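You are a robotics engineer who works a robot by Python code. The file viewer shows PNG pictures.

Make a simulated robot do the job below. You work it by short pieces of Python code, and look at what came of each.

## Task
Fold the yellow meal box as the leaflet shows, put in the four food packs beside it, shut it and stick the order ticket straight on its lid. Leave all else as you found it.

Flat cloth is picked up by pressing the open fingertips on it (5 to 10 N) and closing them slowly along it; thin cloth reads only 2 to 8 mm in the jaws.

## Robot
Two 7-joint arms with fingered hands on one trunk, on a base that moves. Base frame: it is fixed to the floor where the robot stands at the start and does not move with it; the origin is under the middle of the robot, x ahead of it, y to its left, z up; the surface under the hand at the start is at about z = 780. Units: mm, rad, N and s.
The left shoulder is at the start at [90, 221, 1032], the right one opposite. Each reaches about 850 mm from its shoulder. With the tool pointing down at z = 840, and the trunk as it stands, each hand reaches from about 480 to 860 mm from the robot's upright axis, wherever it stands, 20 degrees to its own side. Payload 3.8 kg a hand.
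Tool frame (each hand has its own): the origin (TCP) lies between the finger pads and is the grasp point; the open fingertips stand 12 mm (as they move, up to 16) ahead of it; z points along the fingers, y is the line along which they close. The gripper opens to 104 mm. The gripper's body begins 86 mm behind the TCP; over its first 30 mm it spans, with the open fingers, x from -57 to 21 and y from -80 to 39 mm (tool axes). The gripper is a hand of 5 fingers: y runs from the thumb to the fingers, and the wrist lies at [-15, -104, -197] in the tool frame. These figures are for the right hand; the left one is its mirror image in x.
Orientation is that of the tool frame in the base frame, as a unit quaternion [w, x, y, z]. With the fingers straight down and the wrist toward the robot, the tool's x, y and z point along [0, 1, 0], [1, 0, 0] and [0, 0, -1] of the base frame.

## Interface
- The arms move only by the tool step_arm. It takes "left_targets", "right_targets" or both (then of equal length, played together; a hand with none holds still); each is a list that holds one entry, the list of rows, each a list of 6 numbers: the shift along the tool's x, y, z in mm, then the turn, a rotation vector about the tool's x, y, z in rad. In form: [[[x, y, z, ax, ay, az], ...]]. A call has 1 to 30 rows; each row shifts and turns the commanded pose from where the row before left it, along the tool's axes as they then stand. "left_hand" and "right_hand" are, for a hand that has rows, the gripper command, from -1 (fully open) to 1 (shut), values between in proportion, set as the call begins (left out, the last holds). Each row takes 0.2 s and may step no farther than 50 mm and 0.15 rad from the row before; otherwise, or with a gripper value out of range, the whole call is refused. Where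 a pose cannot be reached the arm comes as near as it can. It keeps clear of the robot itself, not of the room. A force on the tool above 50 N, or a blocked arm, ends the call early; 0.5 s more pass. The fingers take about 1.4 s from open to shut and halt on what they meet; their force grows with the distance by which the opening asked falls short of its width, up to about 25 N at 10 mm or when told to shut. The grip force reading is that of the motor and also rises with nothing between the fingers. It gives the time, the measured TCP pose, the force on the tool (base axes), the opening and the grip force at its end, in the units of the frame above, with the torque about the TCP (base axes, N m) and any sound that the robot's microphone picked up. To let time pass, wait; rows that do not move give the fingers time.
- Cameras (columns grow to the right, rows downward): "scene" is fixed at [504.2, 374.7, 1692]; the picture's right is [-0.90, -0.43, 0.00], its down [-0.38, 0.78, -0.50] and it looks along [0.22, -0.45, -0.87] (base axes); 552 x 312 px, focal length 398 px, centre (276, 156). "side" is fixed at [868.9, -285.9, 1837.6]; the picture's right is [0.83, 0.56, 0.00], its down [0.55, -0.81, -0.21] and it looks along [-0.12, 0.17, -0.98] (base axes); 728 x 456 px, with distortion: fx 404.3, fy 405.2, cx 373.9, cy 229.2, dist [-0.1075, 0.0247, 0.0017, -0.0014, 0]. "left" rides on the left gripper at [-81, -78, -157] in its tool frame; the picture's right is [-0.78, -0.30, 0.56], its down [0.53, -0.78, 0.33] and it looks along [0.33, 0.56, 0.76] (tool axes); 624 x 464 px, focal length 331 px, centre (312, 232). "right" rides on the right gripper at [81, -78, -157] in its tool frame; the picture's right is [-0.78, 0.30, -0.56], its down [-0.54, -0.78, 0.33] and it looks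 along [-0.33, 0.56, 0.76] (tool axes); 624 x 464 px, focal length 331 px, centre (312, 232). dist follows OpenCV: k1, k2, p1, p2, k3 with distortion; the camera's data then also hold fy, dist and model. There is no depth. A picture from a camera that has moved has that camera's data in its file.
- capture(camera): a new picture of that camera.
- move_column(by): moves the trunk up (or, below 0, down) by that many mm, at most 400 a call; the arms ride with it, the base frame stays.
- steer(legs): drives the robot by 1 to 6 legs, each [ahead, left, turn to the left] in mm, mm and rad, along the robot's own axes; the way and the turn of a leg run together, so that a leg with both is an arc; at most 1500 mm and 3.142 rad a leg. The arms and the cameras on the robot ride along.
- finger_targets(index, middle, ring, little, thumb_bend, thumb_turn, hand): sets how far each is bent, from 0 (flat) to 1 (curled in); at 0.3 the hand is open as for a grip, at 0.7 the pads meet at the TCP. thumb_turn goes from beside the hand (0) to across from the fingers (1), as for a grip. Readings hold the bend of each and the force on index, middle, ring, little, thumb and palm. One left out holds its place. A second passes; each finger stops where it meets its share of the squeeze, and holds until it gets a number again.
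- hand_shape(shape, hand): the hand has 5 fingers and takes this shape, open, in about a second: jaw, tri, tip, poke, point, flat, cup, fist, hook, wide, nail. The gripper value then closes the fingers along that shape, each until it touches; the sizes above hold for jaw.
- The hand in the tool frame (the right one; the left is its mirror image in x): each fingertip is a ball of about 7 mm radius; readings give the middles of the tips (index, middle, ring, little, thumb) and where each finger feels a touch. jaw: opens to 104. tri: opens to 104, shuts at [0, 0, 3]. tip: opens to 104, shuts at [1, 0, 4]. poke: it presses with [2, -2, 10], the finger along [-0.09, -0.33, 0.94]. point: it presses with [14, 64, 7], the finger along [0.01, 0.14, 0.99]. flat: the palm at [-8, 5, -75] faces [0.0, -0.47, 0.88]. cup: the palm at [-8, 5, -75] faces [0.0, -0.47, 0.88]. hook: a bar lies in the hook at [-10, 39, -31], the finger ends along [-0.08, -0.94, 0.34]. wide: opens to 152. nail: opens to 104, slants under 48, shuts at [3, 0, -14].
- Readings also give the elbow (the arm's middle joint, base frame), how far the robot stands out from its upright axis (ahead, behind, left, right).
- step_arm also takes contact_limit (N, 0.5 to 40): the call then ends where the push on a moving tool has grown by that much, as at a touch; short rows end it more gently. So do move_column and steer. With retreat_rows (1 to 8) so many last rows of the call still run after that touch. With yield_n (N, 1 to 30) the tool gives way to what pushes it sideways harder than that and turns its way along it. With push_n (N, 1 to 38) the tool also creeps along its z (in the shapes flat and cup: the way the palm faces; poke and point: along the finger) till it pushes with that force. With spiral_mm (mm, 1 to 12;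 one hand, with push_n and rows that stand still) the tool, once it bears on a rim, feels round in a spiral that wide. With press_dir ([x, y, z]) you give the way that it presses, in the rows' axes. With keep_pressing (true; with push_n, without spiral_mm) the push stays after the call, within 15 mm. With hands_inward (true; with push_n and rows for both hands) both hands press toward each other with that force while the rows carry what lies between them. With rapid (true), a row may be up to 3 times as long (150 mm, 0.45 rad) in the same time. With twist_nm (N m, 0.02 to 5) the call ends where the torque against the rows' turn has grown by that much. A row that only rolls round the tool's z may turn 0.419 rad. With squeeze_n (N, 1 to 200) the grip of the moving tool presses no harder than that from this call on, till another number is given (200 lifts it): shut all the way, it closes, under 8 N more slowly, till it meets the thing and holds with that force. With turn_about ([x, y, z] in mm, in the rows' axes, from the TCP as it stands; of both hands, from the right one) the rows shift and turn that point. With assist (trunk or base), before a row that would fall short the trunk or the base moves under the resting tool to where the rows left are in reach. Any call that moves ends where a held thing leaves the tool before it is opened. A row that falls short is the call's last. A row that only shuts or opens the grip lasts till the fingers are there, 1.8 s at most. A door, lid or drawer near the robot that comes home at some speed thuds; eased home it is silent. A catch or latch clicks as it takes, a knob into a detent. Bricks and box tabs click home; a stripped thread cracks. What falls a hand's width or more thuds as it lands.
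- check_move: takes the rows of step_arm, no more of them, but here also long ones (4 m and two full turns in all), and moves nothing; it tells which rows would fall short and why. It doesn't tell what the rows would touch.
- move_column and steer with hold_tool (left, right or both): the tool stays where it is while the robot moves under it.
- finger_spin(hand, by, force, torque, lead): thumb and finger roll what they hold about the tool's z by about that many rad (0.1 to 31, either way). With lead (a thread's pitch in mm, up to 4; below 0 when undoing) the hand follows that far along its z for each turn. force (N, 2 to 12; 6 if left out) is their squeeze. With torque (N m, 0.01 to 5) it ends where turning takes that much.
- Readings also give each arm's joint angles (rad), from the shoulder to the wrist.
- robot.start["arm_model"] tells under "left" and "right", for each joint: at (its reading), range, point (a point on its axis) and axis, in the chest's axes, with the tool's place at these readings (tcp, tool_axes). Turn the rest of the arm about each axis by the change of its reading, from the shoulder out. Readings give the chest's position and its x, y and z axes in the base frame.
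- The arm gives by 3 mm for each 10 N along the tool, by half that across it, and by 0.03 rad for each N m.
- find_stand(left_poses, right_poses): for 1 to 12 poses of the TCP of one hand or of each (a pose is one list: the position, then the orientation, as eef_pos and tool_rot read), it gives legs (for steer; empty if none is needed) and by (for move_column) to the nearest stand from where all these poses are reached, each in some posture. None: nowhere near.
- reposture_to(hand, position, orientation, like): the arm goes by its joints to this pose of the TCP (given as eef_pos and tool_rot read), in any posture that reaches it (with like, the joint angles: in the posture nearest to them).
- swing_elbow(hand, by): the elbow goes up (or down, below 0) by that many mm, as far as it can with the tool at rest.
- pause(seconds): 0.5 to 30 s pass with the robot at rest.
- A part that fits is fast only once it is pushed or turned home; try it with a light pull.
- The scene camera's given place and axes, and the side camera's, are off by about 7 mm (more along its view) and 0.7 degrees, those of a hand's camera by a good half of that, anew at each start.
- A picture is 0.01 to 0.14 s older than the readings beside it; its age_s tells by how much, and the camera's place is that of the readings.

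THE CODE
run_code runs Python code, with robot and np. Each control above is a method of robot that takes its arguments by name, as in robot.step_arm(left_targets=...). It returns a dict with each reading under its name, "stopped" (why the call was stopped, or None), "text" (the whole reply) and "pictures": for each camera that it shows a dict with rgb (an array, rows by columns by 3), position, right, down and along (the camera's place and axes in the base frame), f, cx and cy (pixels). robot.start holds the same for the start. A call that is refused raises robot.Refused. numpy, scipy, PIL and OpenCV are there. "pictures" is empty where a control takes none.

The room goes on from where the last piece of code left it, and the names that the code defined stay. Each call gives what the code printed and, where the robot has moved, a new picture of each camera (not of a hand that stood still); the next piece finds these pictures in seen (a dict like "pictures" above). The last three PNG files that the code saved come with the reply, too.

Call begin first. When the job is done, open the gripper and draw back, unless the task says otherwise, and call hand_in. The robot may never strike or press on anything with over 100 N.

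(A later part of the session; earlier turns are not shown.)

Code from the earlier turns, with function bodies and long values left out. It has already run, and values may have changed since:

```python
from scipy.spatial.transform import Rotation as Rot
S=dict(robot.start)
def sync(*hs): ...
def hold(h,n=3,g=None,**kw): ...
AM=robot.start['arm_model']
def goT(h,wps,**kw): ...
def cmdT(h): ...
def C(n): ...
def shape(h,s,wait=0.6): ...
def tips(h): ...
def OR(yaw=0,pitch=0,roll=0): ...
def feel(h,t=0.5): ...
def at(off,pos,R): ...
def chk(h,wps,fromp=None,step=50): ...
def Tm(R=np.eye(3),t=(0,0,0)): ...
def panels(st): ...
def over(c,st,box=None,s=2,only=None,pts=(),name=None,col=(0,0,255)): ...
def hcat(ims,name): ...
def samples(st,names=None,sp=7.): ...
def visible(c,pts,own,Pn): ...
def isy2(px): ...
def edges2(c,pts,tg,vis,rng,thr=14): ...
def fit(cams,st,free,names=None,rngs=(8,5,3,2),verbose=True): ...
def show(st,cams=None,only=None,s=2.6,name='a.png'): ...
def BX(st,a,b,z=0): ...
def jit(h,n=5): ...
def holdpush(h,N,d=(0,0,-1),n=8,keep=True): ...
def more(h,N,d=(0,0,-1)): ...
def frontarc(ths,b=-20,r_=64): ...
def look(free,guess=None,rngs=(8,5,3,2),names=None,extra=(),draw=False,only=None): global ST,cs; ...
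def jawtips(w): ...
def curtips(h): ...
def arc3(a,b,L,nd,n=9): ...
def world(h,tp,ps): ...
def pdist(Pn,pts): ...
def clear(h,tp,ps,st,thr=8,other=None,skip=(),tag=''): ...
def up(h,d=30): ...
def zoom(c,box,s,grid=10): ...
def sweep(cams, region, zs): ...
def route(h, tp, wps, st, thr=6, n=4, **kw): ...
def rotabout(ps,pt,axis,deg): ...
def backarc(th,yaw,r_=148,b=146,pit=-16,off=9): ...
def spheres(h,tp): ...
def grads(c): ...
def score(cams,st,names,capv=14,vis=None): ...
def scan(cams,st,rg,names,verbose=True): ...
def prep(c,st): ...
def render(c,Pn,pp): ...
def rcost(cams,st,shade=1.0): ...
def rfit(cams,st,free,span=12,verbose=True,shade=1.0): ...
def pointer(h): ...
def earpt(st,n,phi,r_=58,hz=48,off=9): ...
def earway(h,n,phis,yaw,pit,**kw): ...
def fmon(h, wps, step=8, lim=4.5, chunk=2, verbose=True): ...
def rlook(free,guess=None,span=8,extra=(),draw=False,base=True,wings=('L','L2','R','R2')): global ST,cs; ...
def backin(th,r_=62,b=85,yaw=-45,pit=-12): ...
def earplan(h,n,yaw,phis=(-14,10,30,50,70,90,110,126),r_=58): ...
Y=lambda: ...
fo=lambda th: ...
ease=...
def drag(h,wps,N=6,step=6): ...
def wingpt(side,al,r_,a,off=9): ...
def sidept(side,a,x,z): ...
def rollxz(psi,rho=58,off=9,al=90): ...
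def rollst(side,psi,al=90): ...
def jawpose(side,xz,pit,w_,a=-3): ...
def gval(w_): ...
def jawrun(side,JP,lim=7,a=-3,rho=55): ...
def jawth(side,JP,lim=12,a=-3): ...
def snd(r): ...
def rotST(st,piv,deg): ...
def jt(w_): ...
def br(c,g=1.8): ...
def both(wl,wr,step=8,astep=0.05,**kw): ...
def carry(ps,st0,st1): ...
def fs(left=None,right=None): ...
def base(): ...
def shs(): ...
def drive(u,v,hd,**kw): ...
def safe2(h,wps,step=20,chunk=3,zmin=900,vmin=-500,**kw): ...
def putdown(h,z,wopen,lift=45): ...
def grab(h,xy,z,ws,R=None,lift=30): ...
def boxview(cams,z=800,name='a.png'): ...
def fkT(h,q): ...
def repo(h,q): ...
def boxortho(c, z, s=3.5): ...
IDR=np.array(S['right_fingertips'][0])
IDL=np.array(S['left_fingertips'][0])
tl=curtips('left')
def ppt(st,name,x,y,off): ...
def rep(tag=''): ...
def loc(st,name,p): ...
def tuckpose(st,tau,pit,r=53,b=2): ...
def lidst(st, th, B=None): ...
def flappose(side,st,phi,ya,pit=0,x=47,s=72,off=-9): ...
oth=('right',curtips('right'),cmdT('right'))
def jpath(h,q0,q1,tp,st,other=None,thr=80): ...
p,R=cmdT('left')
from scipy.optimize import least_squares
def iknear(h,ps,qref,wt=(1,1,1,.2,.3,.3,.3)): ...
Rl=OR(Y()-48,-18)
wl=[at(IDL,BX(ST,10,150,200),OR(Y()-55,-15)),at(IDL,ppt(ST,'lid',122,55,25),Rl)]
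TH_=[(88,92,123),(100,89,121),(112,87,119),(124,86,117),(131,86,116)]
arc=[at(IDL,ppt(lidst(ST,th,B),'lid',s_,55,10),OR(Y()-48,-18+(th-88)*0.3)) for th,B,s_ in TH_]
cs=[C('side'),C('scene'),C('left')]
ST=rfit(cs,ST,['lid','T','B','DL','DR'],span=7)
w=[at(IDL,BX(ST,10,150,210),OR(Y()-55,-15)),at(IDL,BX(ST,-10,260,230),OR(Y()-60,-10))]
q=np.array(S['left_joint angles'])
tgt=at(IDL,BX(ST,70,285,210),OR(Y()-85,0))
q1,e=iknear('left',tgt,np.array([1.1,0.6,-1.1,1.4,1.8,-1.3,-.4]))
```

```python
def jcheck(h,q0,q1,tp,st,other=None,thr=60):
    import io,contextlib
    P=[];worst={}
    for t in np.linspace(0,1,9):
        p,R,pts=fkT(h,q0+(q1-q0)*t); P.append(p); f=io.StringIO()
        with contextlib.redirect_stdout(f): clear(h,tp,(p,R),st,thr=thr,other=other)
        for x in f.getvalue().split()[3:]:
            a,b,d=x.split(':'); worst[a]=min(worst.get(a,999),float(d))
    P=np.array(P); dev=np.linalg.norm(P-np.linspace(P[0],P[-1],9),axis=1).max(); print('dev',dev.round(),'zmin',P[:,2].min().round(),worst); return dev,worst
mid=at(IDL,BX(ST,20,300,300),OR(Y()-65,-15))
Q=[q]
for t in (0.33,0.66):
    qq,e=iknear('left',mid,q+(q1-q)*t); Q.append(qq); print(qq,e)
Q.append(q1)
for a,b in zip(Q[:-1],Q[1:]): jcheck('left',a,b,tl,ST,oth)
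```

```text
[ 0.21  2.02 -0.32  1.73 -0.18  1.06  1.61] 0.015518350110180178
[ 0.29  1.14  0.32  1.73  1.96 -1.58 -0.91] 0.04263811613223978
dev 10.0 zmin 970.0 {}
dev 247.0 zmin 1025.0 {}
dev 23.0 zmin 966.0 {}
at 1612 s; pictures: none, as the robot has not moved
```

```python
Q2=[Q[0],Q[1],(Q[1]+Q[2])/2,Q[2],Q[3]]
for t in np.linspace(0,1,7):
    p,R,pts=fkT('left',Q[1]+(Q[2]-Q[1])*t); print(p.round(),(p+R@IDL).round(),pts[3].round())
res_=[jcheck('left',a,b,tl,ST,oth,thr=100) for a,b in zip(Q2[:-1],Q2[1:])]
```

```text
[ 662.  357. 1032.] [ 683.  272. 1081.] [ 301.  495. 1274.]
[ 779.  345. 1112.] [ 786.  276. 1185.] [ 304.  508. 1237.]
[ 843.  406. 1164.] [ 859.  348. 1245.] [ 308.  517. 1198.]
[ 853.  470. 1140.] [ 896.  424. 1219.] [ 312.  519. 1159.]
[ 819.  472. 1074.] [ 887.  430. 1135.] [ 317.  517. 1120.]
[ 752.  417. 1028.] [ 817.  354. 1072.] [ 322.  509. 1081.]
[ 662.  357. 1032.] [ 683.  272. 1081.] [ 328.  496. 1044.]
dev 10.0 zmin 970.0 {}
dev 96.0 zmin 1032.0 {}
dev 63.0 zmin 1025.0 {}
dev 23.0 zmin 966.0 {}
at 1612 s; pictures: none, as the robot has not moved
```

```python
for qq in Q2[1:]: r=repo('left',qq)
FP=[(-18,109,98),(2,109,98),(20,103,97),(40,98,94),(58,98,90),(73,100,85),(88,103,80)]
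def flappose(side,st,phi,ya,pit=0,x=57,s=72,off=-9):
    n='D'+side; sg=1 if side=='L' else -1
    return at(IDL if side=='L' else IDR,ppt(dict(st,**{n:phi}),n,x,-sg*s,off),OR(st['yaw']-sg*ya,pit))
for phi,th,ya in FP:
    s_=lidst(ST,th); clear('left',tl,flappose('L',s_,phi,ya),dict(s_,DL=max(phi,ST['DL'])),thr=22,other=oth,tag=phi)
p0=flappose('L',ST,-18,98)
wl=[at(IDL,BX(ST,140,225,150),p0[1]),p0]
arc=[flappose('L',lidst(ST,th),phi,ya) for phi,th,ya in FP[1:]]
ok=route('left',tl,wl,ST,thr=10,other=oth) and chk('left',wl+arc); print(ok)
```

```text
L T[ 663.2  357.4 1030.9] F[-0.1  0.6 -0.6] ff[0.0, 0.1, 0.0, 0.0, 0.0, 0.1] err[0. 0. 0.] ae0.0 elb[ 301.  489. 1278.] 
[0.208, 2.039, -0.328, 1.731, -0.164, 1.063, 1.593]
L T[ 852.4  470.3 1140.6] F[ 0.4 -0.1 -0.4] ff[0.0, 0.0, 0.0, 0.0, 0.1, 0.0] err[0. 0. 0.] ae0.0 elb[ 312.  521. 1167.] 
[0.351, 1.611, -0.12, 1.735, 0.841, -0.239, 0.424]
L T[ 663.5  358.9 1031.3] F[-0.1 -0.3  0.1] ff[0.1, 0.0, 0.0, 0.1, 0.0, 0.0] err[0. 0. 0.] ae0.0 elb[ 324.  502. 1057.] 
[0.236, 1.199, 0.328, 1.733, 2.018, -1.524, -0.93]
L T[741.4 349.3 964.5] F[-0.8 -0.6 -0.2] ff[0.1, 0.0, 0.1, 0.0, 0.1, 0.0] err[0. 0. 0.] ae0.0 elb[ 428.  469. 1098.] 
[1.201, 1.077, -0.801, 1.286, 1.89, -1.656, -1.3]
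-18 l reach 597 DL:i5:18
2 l reach 580 DL:i6:-0
20 l reach 552 DL:i8:1
40 l reach 517 DL:i8:1
58 l reach 488 DL:i8:1
73 l reach 462 DL:i8:1
88 l reach 442 DL:i8:1
True
at 1620 s; pictures: scene, left, side
```

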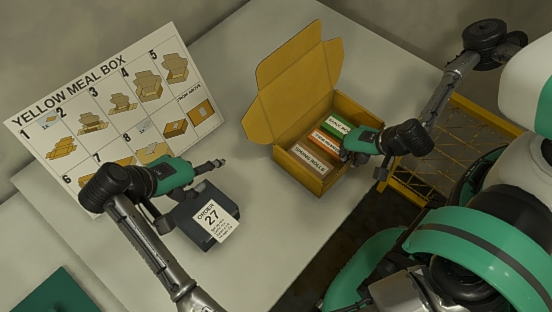

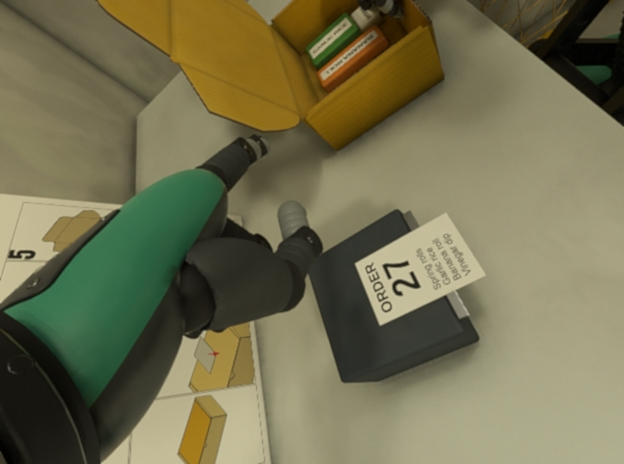

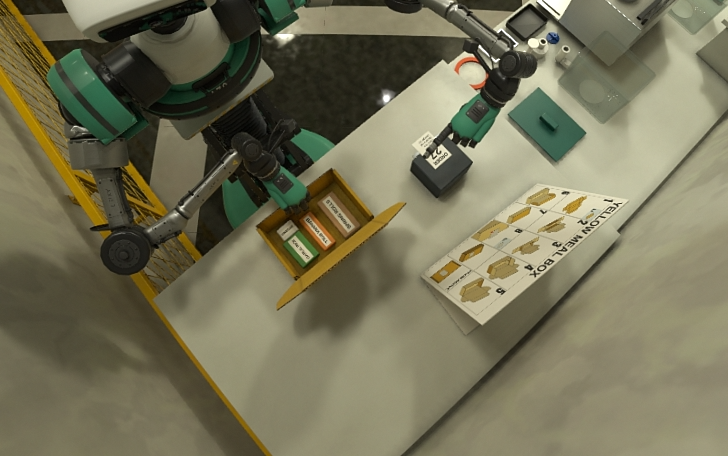

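```python
def theta(st): return 180-st['B']-st['lid']
def flaplook(side,guess):
    global ST,cs
    h='left' if side=='L' else 'right'
    cs=[C('side'),C('scene'),C(h)]
    ST=fit(cs,dict(ST,**guess),['u','v','yaw'],names=['F','R','L','L1','R1','base'],rngs=(6,3,2))
    ST=rfit(cs,ST,['lid','B','D'+side],span=8)
    print('  theta',round(theta(ST),1),'tip on flap',loc(ST,'D'+side,tips(h)[0]),'f',S[h+'_finger forces'][0])
r=safe2('left',wl); print(S['left_joint angles'])
if not r['stopped']:
    for (phi,th,ya),x in list(zip(FP[1:],arc))[:3]:
        ok=fmon('left',[x],step=6,lim=5)
        if not ok: break
    flaplook('L',dict(lidst(ST,98,89),DL=35)); show(ST,cs,s=2.2)
```

```text
L T[820.1 218.9 893.1] F[ 0.2 -0.8  0. ] ff[0.0, 0.1, 0.0, 0.0, 0.0, 0.0] err[-0.  -2.1  0.9] ae0.4 elb[ 529.  349. 1083.] 
[1.367, 0.553, -0.967, 0.78, 1.719, -1.649, -1.553]
left forces [0.1, 0.1]
left forces [0.3, 0.6, 1.6]
left forces [1.9, 1.4, 1.6]
{'u': 645.4, 'v': -25.3, 'yaw': -3.1} n [151, 187, 164] med 0.49
{'lid': -1.4, 'B': 92.0, 'DL': 19.0}
  theta 89.4 tip on flap [ 45.8 -78.9 -10.9] f 1.6
at 1632 s; pictures: scene, left, side, a.png
```

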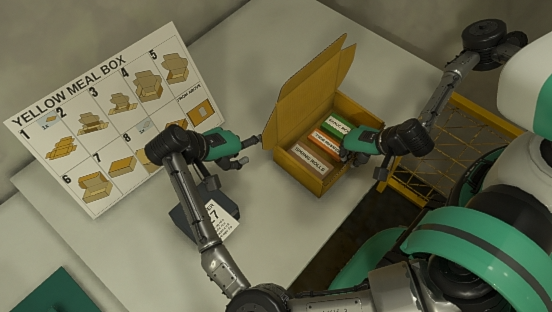

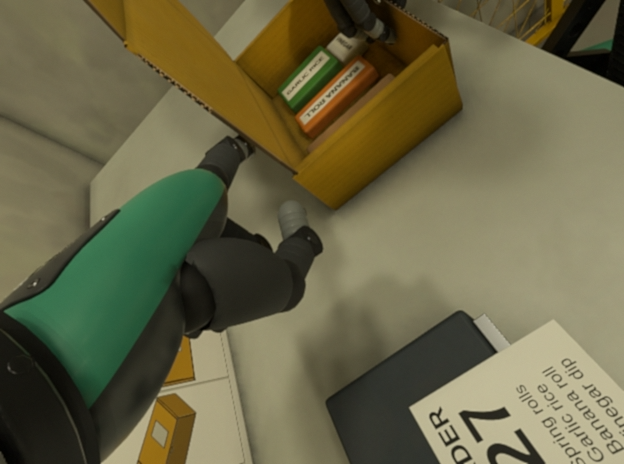

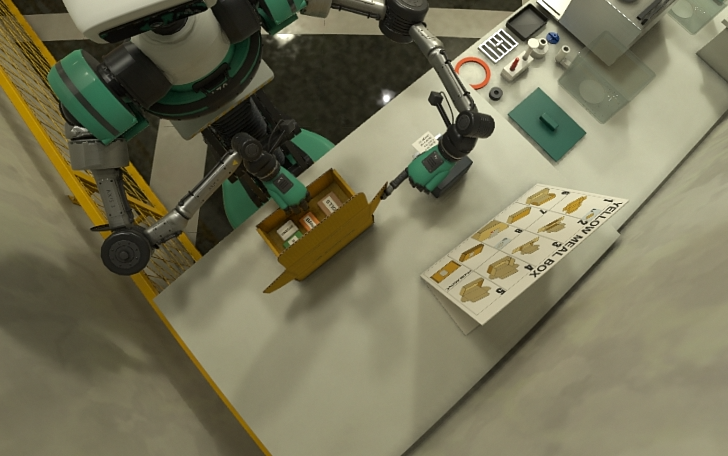

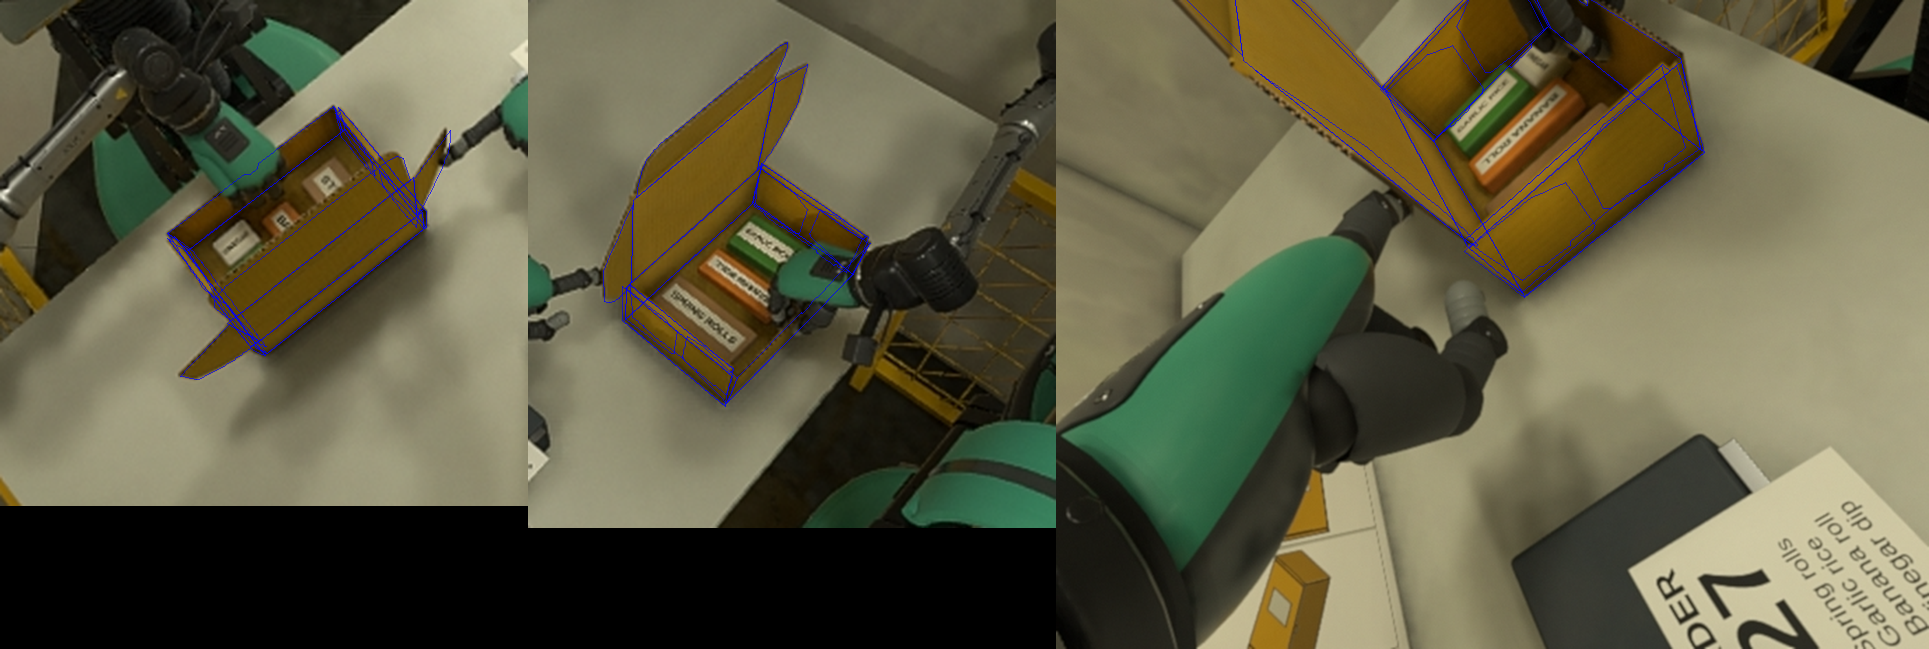

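```python
s_=lidst(ST,90.5,92)
w=[flappose('L',s_,20,96,x=58,s=68,off=-13),flappose('L',s_,30,95,x=58,s=68),flappose('L',s_,44,92,x=56,s=68)]
ok=fmon('left',w,step=5,lim=5)
flaplook('L',dict(lidst(ST,90,92),DL=42)); show(ST,cs,s=2.2)
```

```text
left forces [0.8, 0.5, 1.1, 1.5, 1.3, 1.6]
{'u': 644.8, 'v': -26.4, 'yaw': -2.9} n [155, 188, 139] med 0.51
{'lid': 2.7, 'B': 90.1, 'DL': 46.3}
  theta 87.2 tip on flap [ 62.1 -69.4  -8.3] f 1.6
at 1639 s; pictures: scene, left, side, a.png
```

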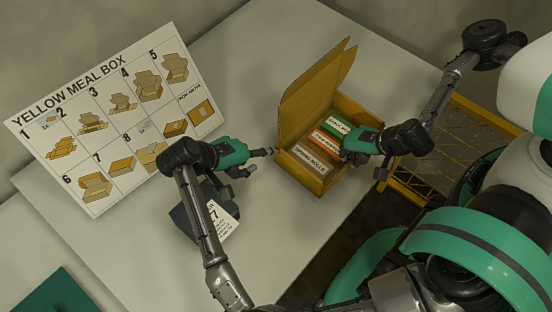

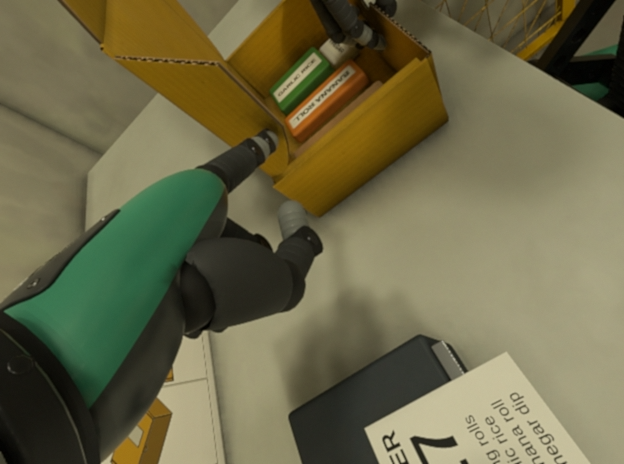

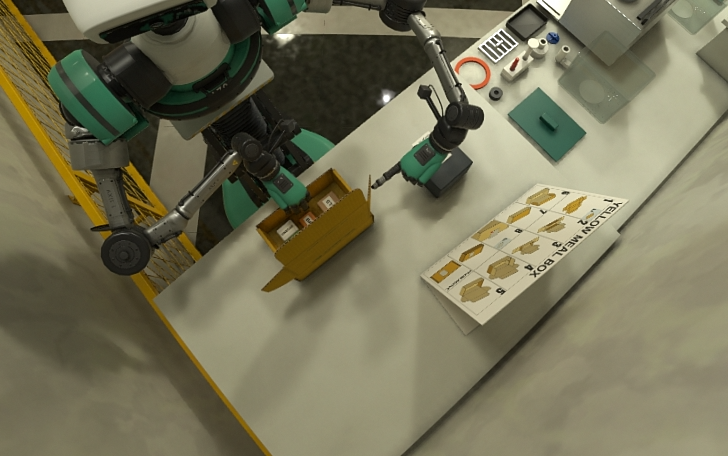

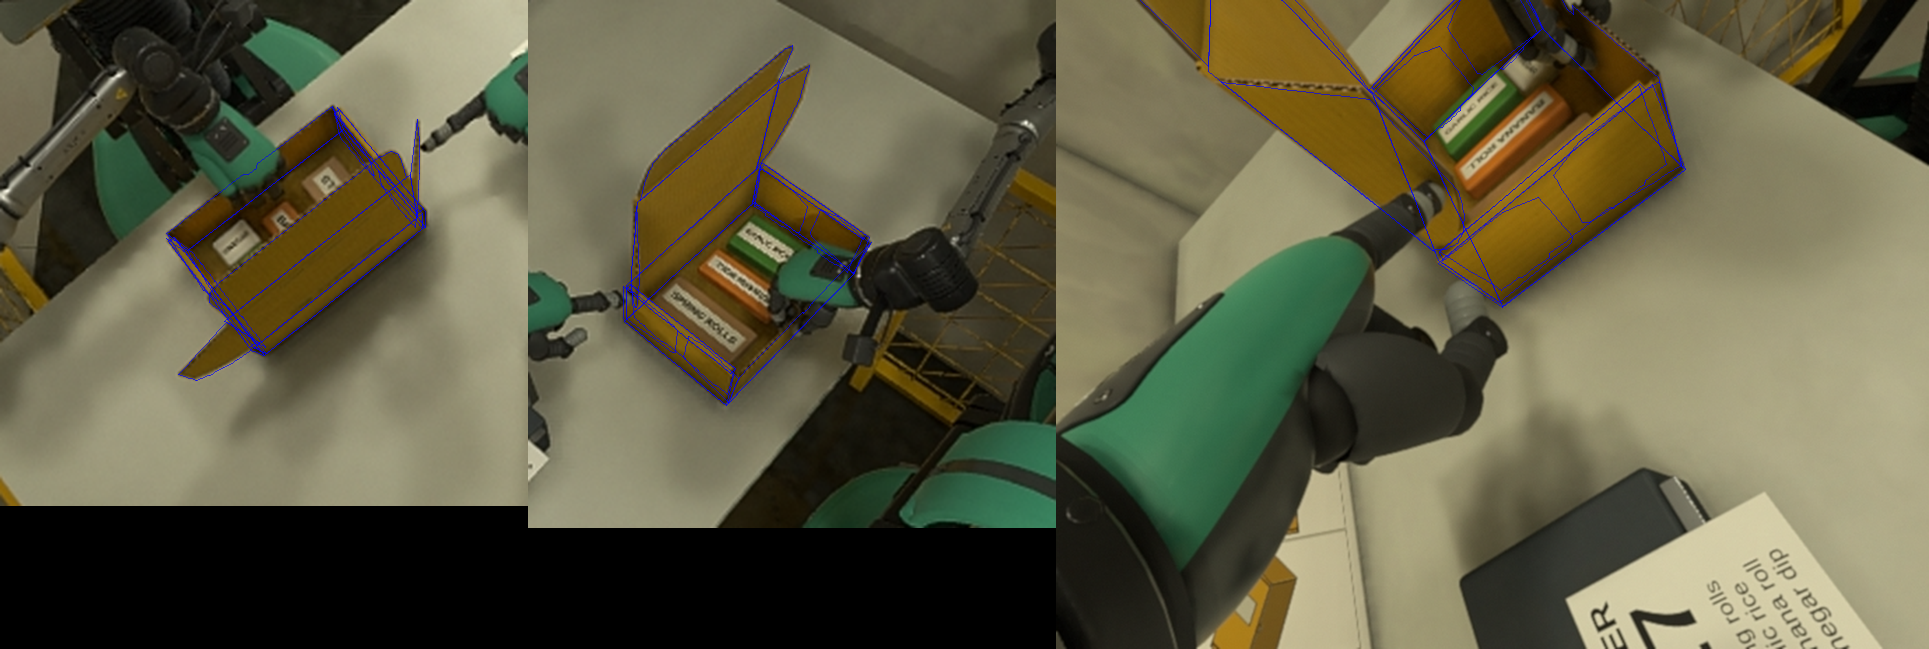

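```python
w=[flappose('L',lidst(ST,th,90),phi,ya,x=x_,s=74) for phi,th,ya,x_ in [(58,88.5,88,50),(72,90,85,45),(88,92,82,42)]]
ok=fmon('left',w,step=5,lim=5)
flaplook('L',dict(lidst(ST,92,90),DL=88))
goT('left',[flappose('L',ST,55,85,x=48,s=76,off=-22)],step=6,quiet=True)
flaplook('L',dict(lidst(ST,95,90),DL=68)); show(ST,cs,s=2.2)
```

```text
left forces [1.5, 2.8, 2.9, 2.2, 2.4]
{'u': 644.3, 'v': -25.6, 'yaw': -3.1} n [154, 189, 152] med 0.47
{'lid': -3.2, 'B': 90.9, 'DL': 93.0}
  theta 92.4 tip on flap [ 35.4 -70.6 -17. ] f 2.4
{'u': 645.0, 'v': -25.9, 'yaw': -3.2} n [155, 193, 144] med 0.44
{'lid': -2.8, 'B': 90.5, 'DL': 57.6}
  theta 92.2 tip on flap [ 50.1 -74.  -23.4] f 0.0
at 1647 s; pictures: scene, left, side, a.png
```

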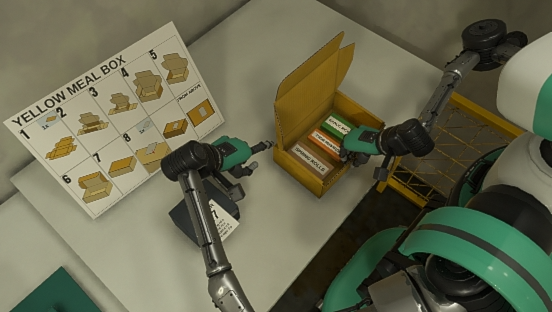

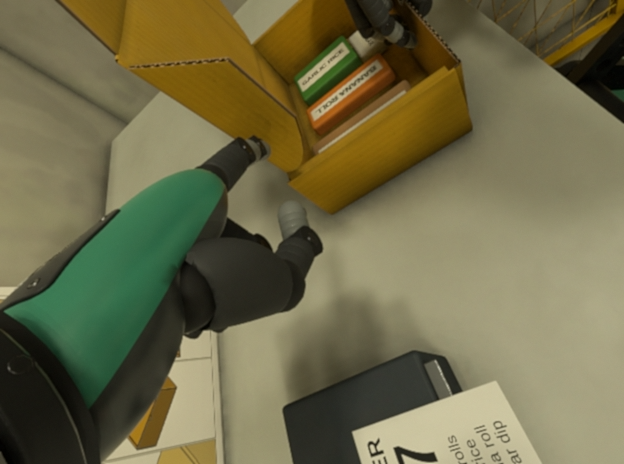

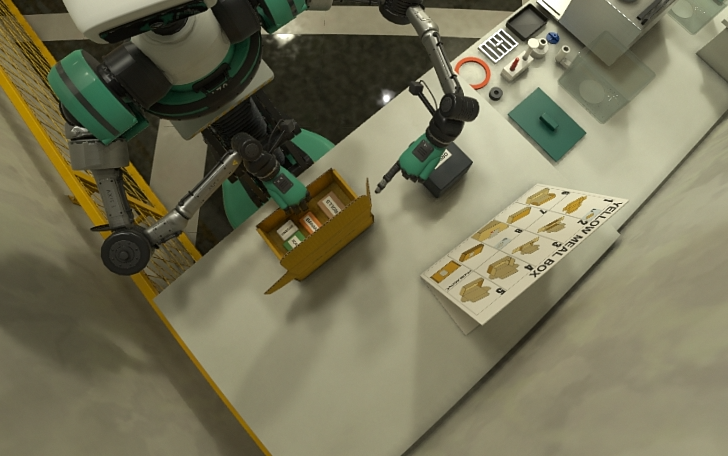

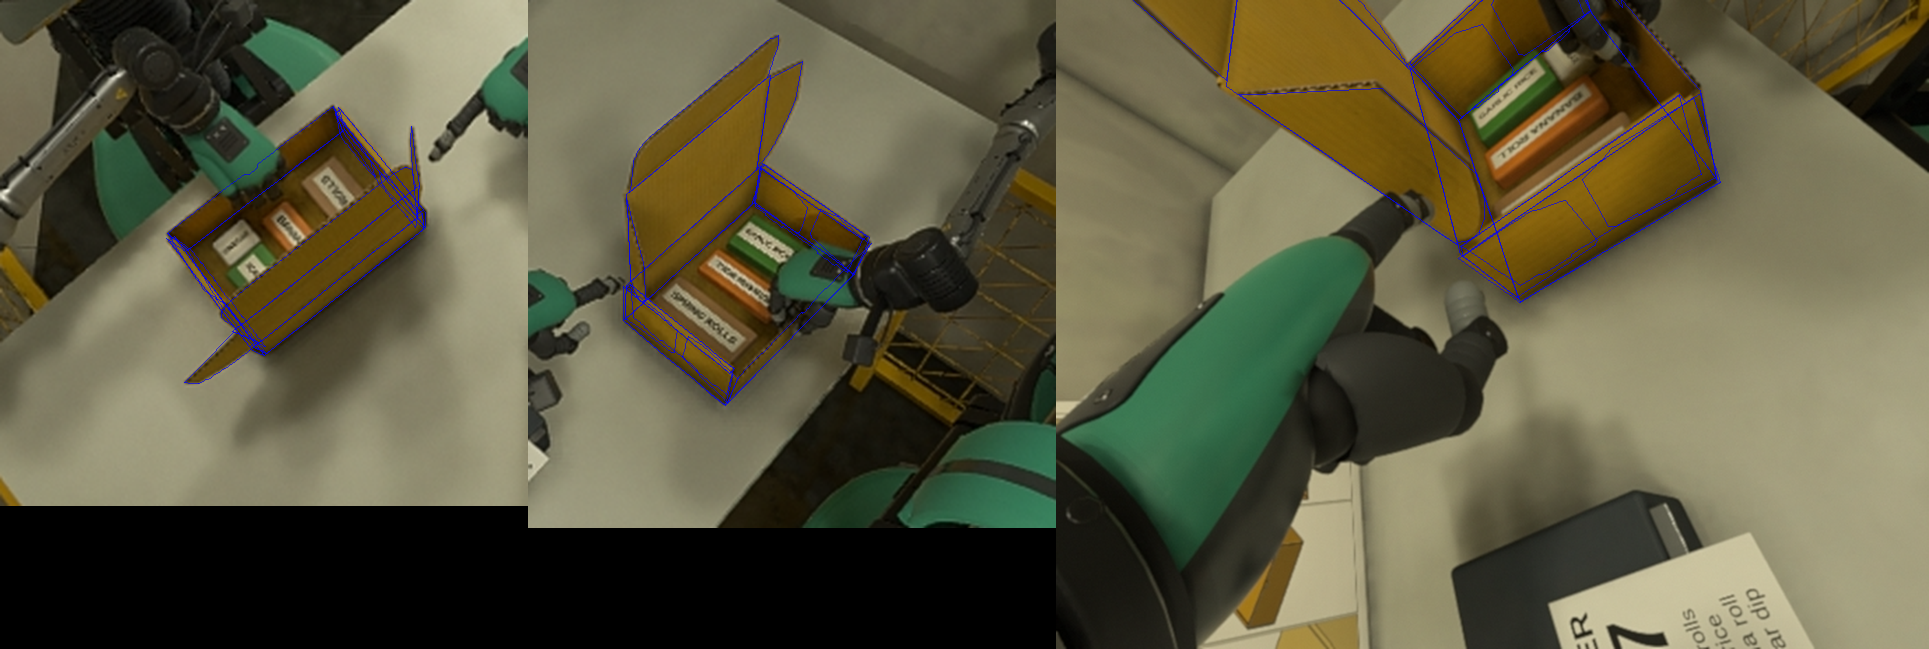

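```python
Rl=OR(Y()-66,-5)
wl=[at(IDL,BX(ST,30,215,200),OR(Y()-80,0)),at(IDL,BX(ST,25,180,270),Rl),at(IDL,ppt(ST,'T',18,75,26),Rl)]
TH_=[(94,90),(106,88),(118,86),(128,86)]
arc=[at(IDL,ppt(lidst(ST,th,B),'T',18-(th-94)*0.1,75,10),OR(Y()-66+(th-94)*0.3,-5+(th-94)*0.25)) for th,B in TH_]
for x,(th,B) in zip(arc,TH_): clear('left',tl,x,lidst(ST,th,B),thr=25,other=oth,tag=th)
print(ppt(lidst(ST,128,86),'T',71,107,0))
if route('left',tl,wl,ST,thr=8,other=oth) and chk('left',wl+arc):
    safe2('left',wl); ok=fmon('left',arc,step=6,lim=5); rep(); print(S['left_joint angles'])
    goT('left',[at(IDL,ppt(lidst(ST,98,87),'T',25,80,20),Rl)],step=8)
    flaplook('L',dict(lidst(ST,110,86))); show(ST,cs,s=2.2); print(S['left_joint angles'])
```

```text
94 l reach 411 lid:i8:13 T:i8:2 DL:t9:23
106 l reach 439 lid:i8:12 T:i8:2 DL:t9:20
118 l reach 466 lid:i8:11 T:i8:2 DL:t8:14
128 l reach 486 lid:i8:10 T:i8:2 DL:t7:8
[ 867.35   68.74 1041.44]
L T[682.5 138.7 992.4] F[-0.1 -0.2 -0.5] ff[0.0, 0.0, 0.0, 0.0, 0.0, 0.0] err[-2.7  1.2 -2.3] ae0.5 elb[ 424.  469. 1086.] 
left forces [0.0, 0.2, 0.3, 0.3, 1.0, 1.0, 0.9, 1.2, 1.5, 1.6]
 L [1.6, 0.1, 0.0, 0.1, 0.0, 0.0] [-1.6  0.4 -0.1] R [12.7, 7.2, 3.3, 0.0, 21.8, 0.0] [ 0.8 -1.1  5.1] elb [ 468. -364. 1026.]
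[1.33, 0.756, -0.963, 1.55, 1.463, -1.335, -0.316]
L T[ 709.1  140.9 1002.9] F[0.3 0.1 0.4] ff[0.0, 0.0, 0.0, 0.1, 0.0, 0.0] err[-4.4 -0.1  0. ] ae0.4 elb[ 439.  459. 1084.] 
{'u': 645.0, 'v': -25.7, 'yaw': -3.1} n [113, 193, 174] med 0.41
{'lid': -14.8, 'B': 86.0, 'DL': 57.6}
  theta 108.8 tip on flap [  34.1 -167.1   60.7] f 0.0
[1.159, 1.009, -0.805, 1.878, 1.682, -1.25, -0.426]
at 1665 s; pictures: scene, left, side, a.png
```

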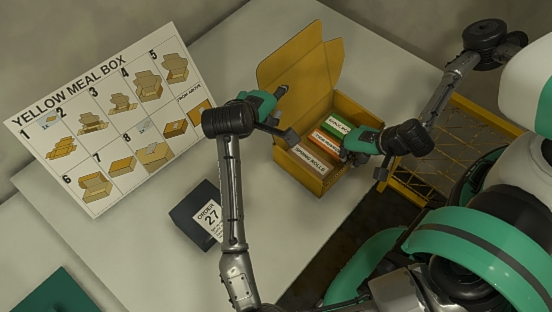

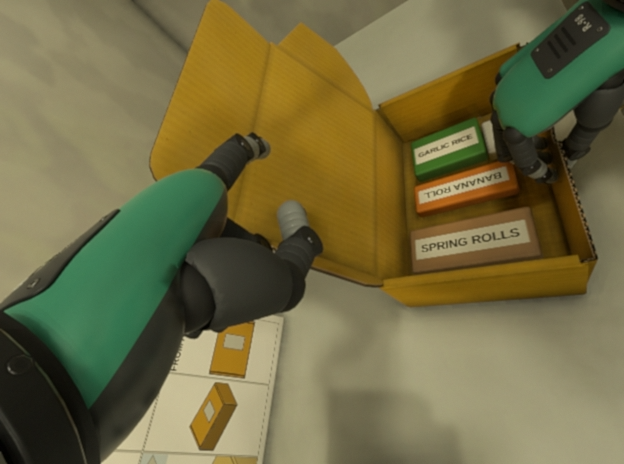

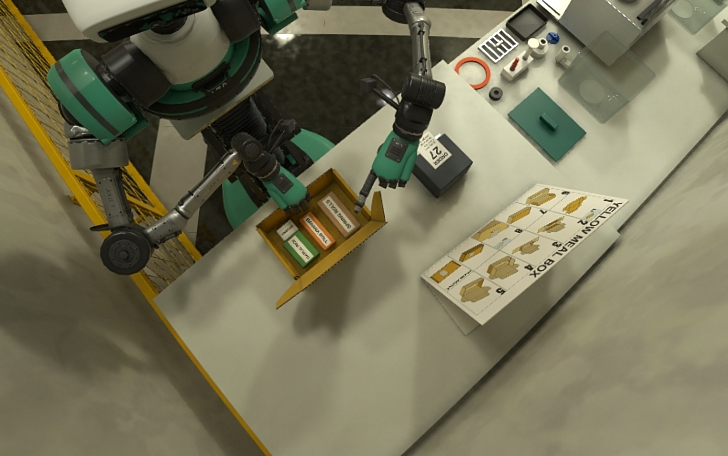

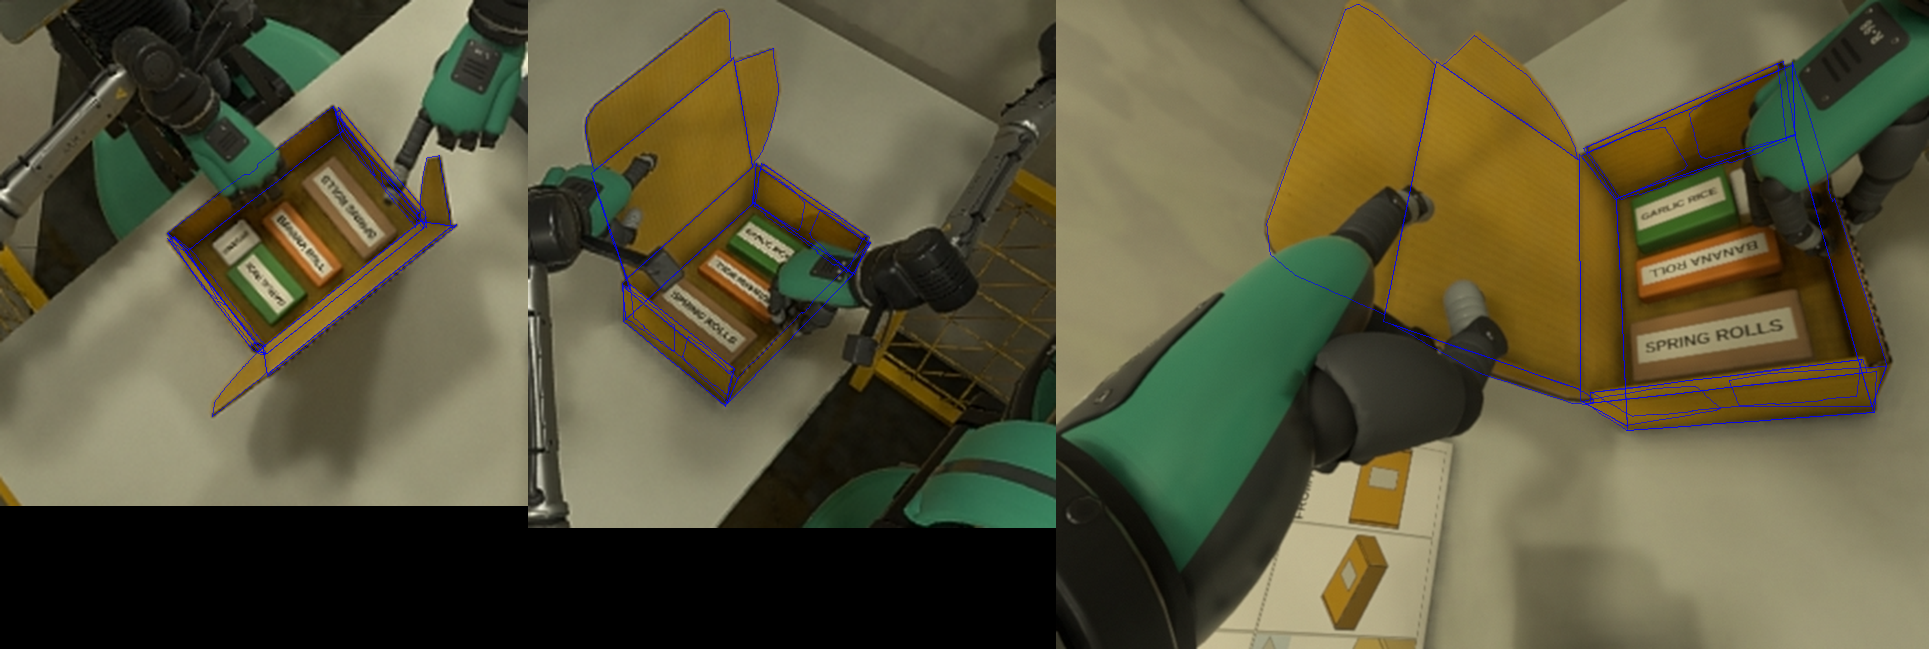

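```python
w=[at(IDL,BX(ST,-10,130,230),OR(Y()-55,0))]
if route('left',tl,w,ST,thr=15,other=oth): safe2('left',w)
shape('left','jaw'); hold('left',5,g=gval(30),quiet=True)
ease('right',1.5)
r=hold('right',6,g=gval(30),quiet=True); print(r['right_finger forces'])
p,R=cmdT('right'); ok=fmon('right',[(p+[0,0,68],R)],step=12,lim=3)
w=[(BX(ST,-60,-130,125),OR(30,0)),(BX(ST,-10,-290,130),OR(62,0))]
if ok and route('right',jawtips(30),w,ST,thr=15,other=('left',jawtips(30),cmdT('left'))): safe2('right',w)
pointer('right'); IDR=np.array(S['right_fingertips'][0]); tr=curtips('right')
cs=[C('side'),C('scene')]
ST=fit(cs,ST,['u','v','yaw'],names=['F','R','L','L1','R1','base'],rngs=(6,3,2))
Rl=OR(Y(),0); pin=(BX(ST,-83,-14,47),Rl)
w=[(BX(ST,-70,80,150),OR(Y()-25,0)),(pin[0]+[0,0,65],Rl),pin]
oth=('right',tr,cmdT('right'))
if route('left',jawtips(30),w,ST,thr=5,other=oth):
    safe2('left',w[:2]); ok=fmon('left',w[2:],step=10,lim=3)
    if ok:
        for w_ in (14,0): r=hold('left',4,g=gval(w_),quiet=True); print(r['left_width'],r['left_finger forces'])
        more('left',8)
print(S['left_joint angles'],S['right_joint angles'])
```

```text
L T[597.8 194.8 986.6] F[ 0.3  0.3 -0.1] ff[0.1, 0.0, 0.1, 0.1, 0.0, 0.0] err[-3.4  2.1  0.9] ae0.8 elb[ 316.  516. 1154.] 
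right eased to [0.07, -0.91, 0.03]
[0.0, 0.0, 0.1, 0.0, 0.0, 0.1]
right forces [0.1, 0.1, 0.1]
right 7 rows: right hand would fall short: row 2, 3 (row 2: joint 4 at its end (1 is at the shoulder); short by 24.0 mm and 0.07 rad; another posture of the arm reaches the last pose; with assist the robot looks for a place from which the rows are in reach)
right [0.0, 1.0, 1.0, 1.0, 0.99, 0.87] [[12.2, 96.8, -25.6], [-10.0, -7.1, -58.2], [-25.5, -10.0, -63.3], [-37.8, -8.5, -67.4], [18.1, 31.0, -26.9]]
{'u': 645.5, 'v': -23.6, 'yaw': -3.2} n [130, 126] med 0.52
left 8 rows: left hand would fall short: row 2, 3, 5, 6, 7, 8 (row 2: joint 4 at its end (1 is at the shoulder); short by 12.0 mm and 0.052 rad; the last pose is in reach with the trunk moved by 50.0 mm; with assist the robot looks for a place from which the rows are in reach)
left near: {'other': (-59.0, 'wrist', np.float64(2.0))}
[0.963, 1.555, -0.719, 2.356, 1.765, -1.016, -0.204] [1.292, 0.579, -1.477, 2.396, 0.572, -1.74, 1.536]
at 1686 s; pictures: scene, right, left, side
```

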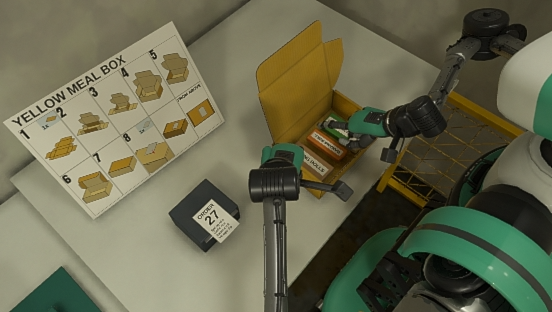

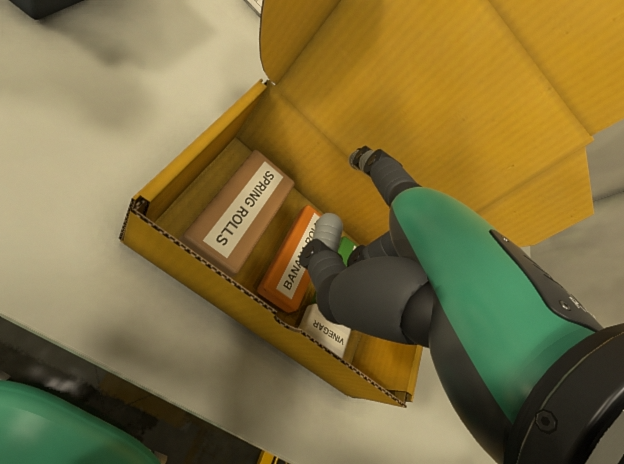

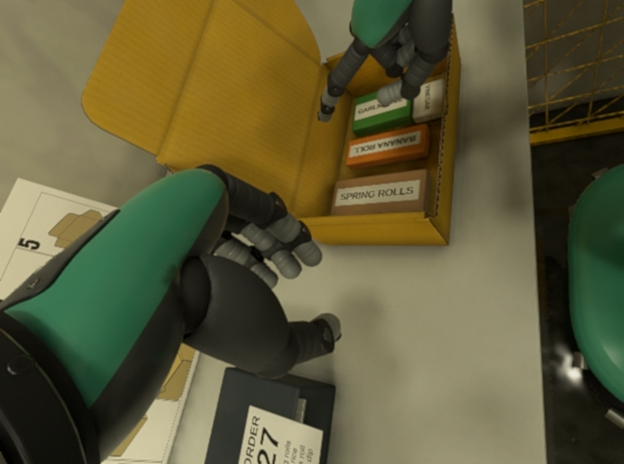

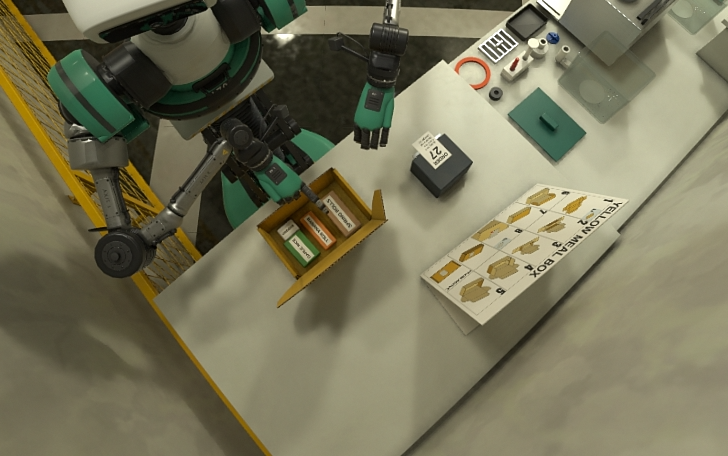

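```python
w=[at(IDR,BX(ST,25,-20,150),OR(35,5)),at(IDR,BX(ST,25,-120,160),OR(62,5)),at(IDR,BX(ST,40,-215,165),OR(78,0))]
for x in w: clear('right',tr,x,ST,thr=30)
okr=route('right',tr,w,ST,thr=12,other=('left',jawtips(30),cmdT('left')))
if okr:
    safe2('right',w); print(S['right_joint angles'])
    Rl=OR(Y(),0); pin=(BX(ST,-83,-14,47),Rl)
    w=[(BX(ST,-30,80,150),OR(Y()-40,5)),(BX(ST,-65,-5,125),OR(Y()-15,5)),(pin[0]+[0,0,55],Rl),pin]
    oth=('right',tr,cmdT('right'))
    for x in w: clear('left',jawtips(30),x,ST,thr=30)
    print(route('left',jawtips(30),w,ST,thr=5,other=oth))
```

```text
r reach 290 
 r reach 370 
 r reach 472 
swing down [ 353. -476. 1075.]
swing down [ 329. -480. 1062.]
swing down [ 321. -472. 1034.]
R T[ 664.6 -338.1  921.7] F[-0.2  0.7 -0.1] ff[0.1, 0.0, 0.0, 0.0, 0.0, 0.0] err[-0.6 -0.4  1.3] ae0.3 elb[ 340. -463. 1033.] 
[0.679, 1.025, -0.293, 1.611, 1.702, -1.616, -1.103]
 l reach 315 
 l reach 319 
 l reach 315 F:t9:21
 l reach 333 F:t9:14
True
at 1696 s; pictures: scene, right, side
```

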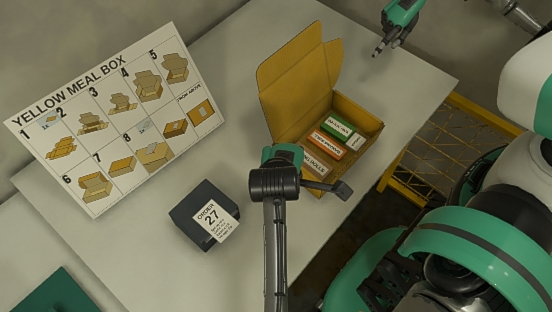

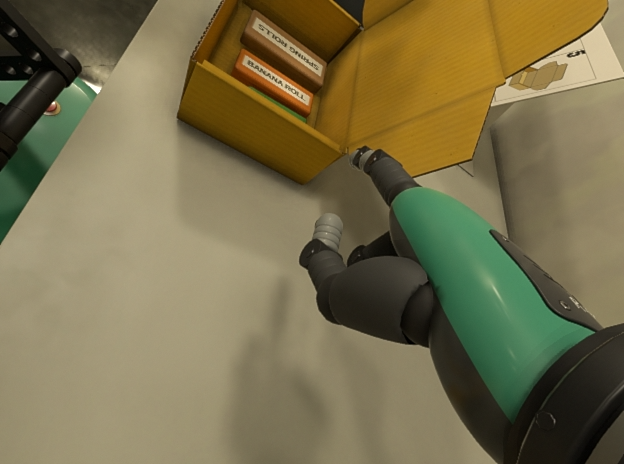

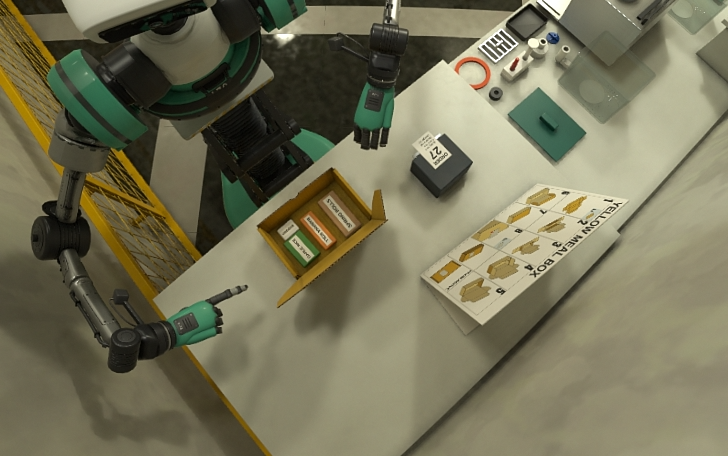

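```python
r=safe2('left',w[:3]); ok=(not r['stopped']) and fmon('left',w[3:],step=10,lim=3)
if ok:
    for w_ in (14,0): r=hold('left',4,g=gval(w_),quiet=True); print(r['left_width'],r['left_finger forces'])
    more('left',8)
print(S['left_joint angles'])
flaplook('R',{})
oth=('left',curtips('left'),cmdT('left'))
p0=flappose('R',ST,-22,98,x=58,s=68)
wr=[at(IDR,BX(ST,95,-228,155),OR(Y()+92,0)),at(IDR,BX(ST,145,-218,145),p0[1]),p0]
FP=[(-3,108,98,59),(10,100,97,59),(20,93,96,59),(32,90,95,57)]
arc=[flappose('R',lidst(ST,th,86+(109-th)*0.28),phi,ya,x=x_,s=68) for phi,th,ya,x_ in FP]
for x in wr+arc[:1]: clear('right',tr,x,ST,thr=30)
print(route('right',tr,wr,ST,thr=10,other=oth) and chk('right',wr+arc))
```

```text
L T[559.  -31.6 883.2] F[-0.1 -0.   0. ] ff[0.1, 0.1, 0.0, 0.1, 0.0, 0.0] err[-2.9  1.3  0.2] ae0.4 elb[500. 304. 986.] 
left forces [0.1, 0.1, 0.1]
13.6 [0.1, 0.0, 0.0, 0.0, 0.0, 0.0]
1.8 [13.2, 4.7, 4.4, 0.5, 22.9, 0.0]
left pressing [-0.4  1.9  9.1] [16.9, 4.2, 3.3, 1.2, 25.3, 0.0]
[0.988, 0.436, -1.468, 2.22, 0.255, -1.787, 1.524]
{'u': 644.8, 'v': -24.0, 'yaw': -2.1} n [118, 204, 160] med 0.41
{'lid': -13.9, 'B': 86.0, 'DR': -2.3}
  theta 107.9 tip on flap [99.7 68.1 79.7] f 0.0
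 r reach 568 
 r reach 629 
 r reach 604 DR:i6:18
 r reach 589 DR:i7:0
right 6 rows: right hand would fall short: row 4 (row 4: the arm is stretched; short by 6.0 mm and 0.0 rad; another posture of the arm reaches the last pose; with assist the robot looks for a place from which the rows are in reach)
False
at 1710 s; pictures: scene, left, side
```

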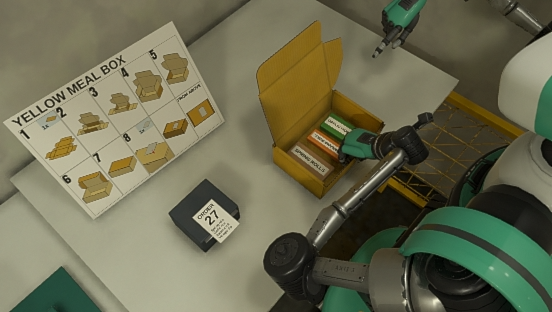

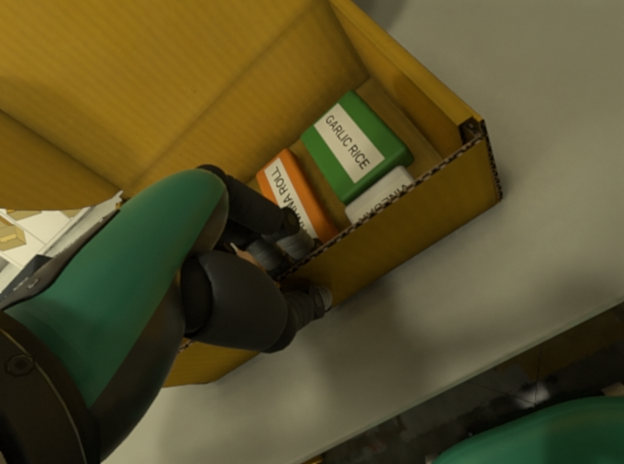

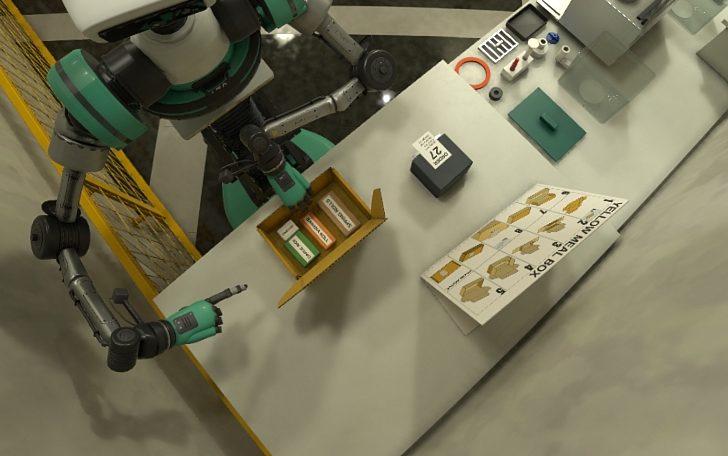

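```python
p0=flappose('R',ST,-22,95,x=58,s=68)
wr=[at(IDR,BX(ST,95,-222,155),OR(Y()+90,0)),at(IDR,BX(ST,136,-210,146),OR(Y()+92,0)),p0]
if route('right',tr,wr,ST,thr=10,other=oth) and chk('right',wr+arc):
    r=safe2('right',wr,step=15); print(S['right_joint angles'])
    if not r['stopped']:
        ok=fmon('right',arc[:3],step=5,lim=5)
        flaplook('R',dict(lidst(ST,93,90),DR=20)); show(ST,cs,s=2.2)
```

```text
R T[ 791.7 -287.6  887.6] F[ 0.5 -0.2 -0.6] ff[0.1, 0.1, 0.1, 0.0, 0.0, 0.0] err[ 0.5 -0.2 -0.6] ae0.2 elb[ 485. -354. 1054.] 
[1.234, 0.513, -0.597, 0.787, 1.419, -1.752, -1.557]
right forces [0.0, 0.1, 0.6, 0.3, 0.9, 1.6, 1.8, 0.6]
{'u': 644.5, 'v': -24.4, 'yaw': -2.4} n [155, 196, 171] med 0.49
{'lid': -2.5, 'B': 90.7, 'DR': 6.4}
  theta 91.8 tip on flap [57.  66.7 -8.8] f 0.6
at 1724 s; pictures: scene, right, side, a.png
```

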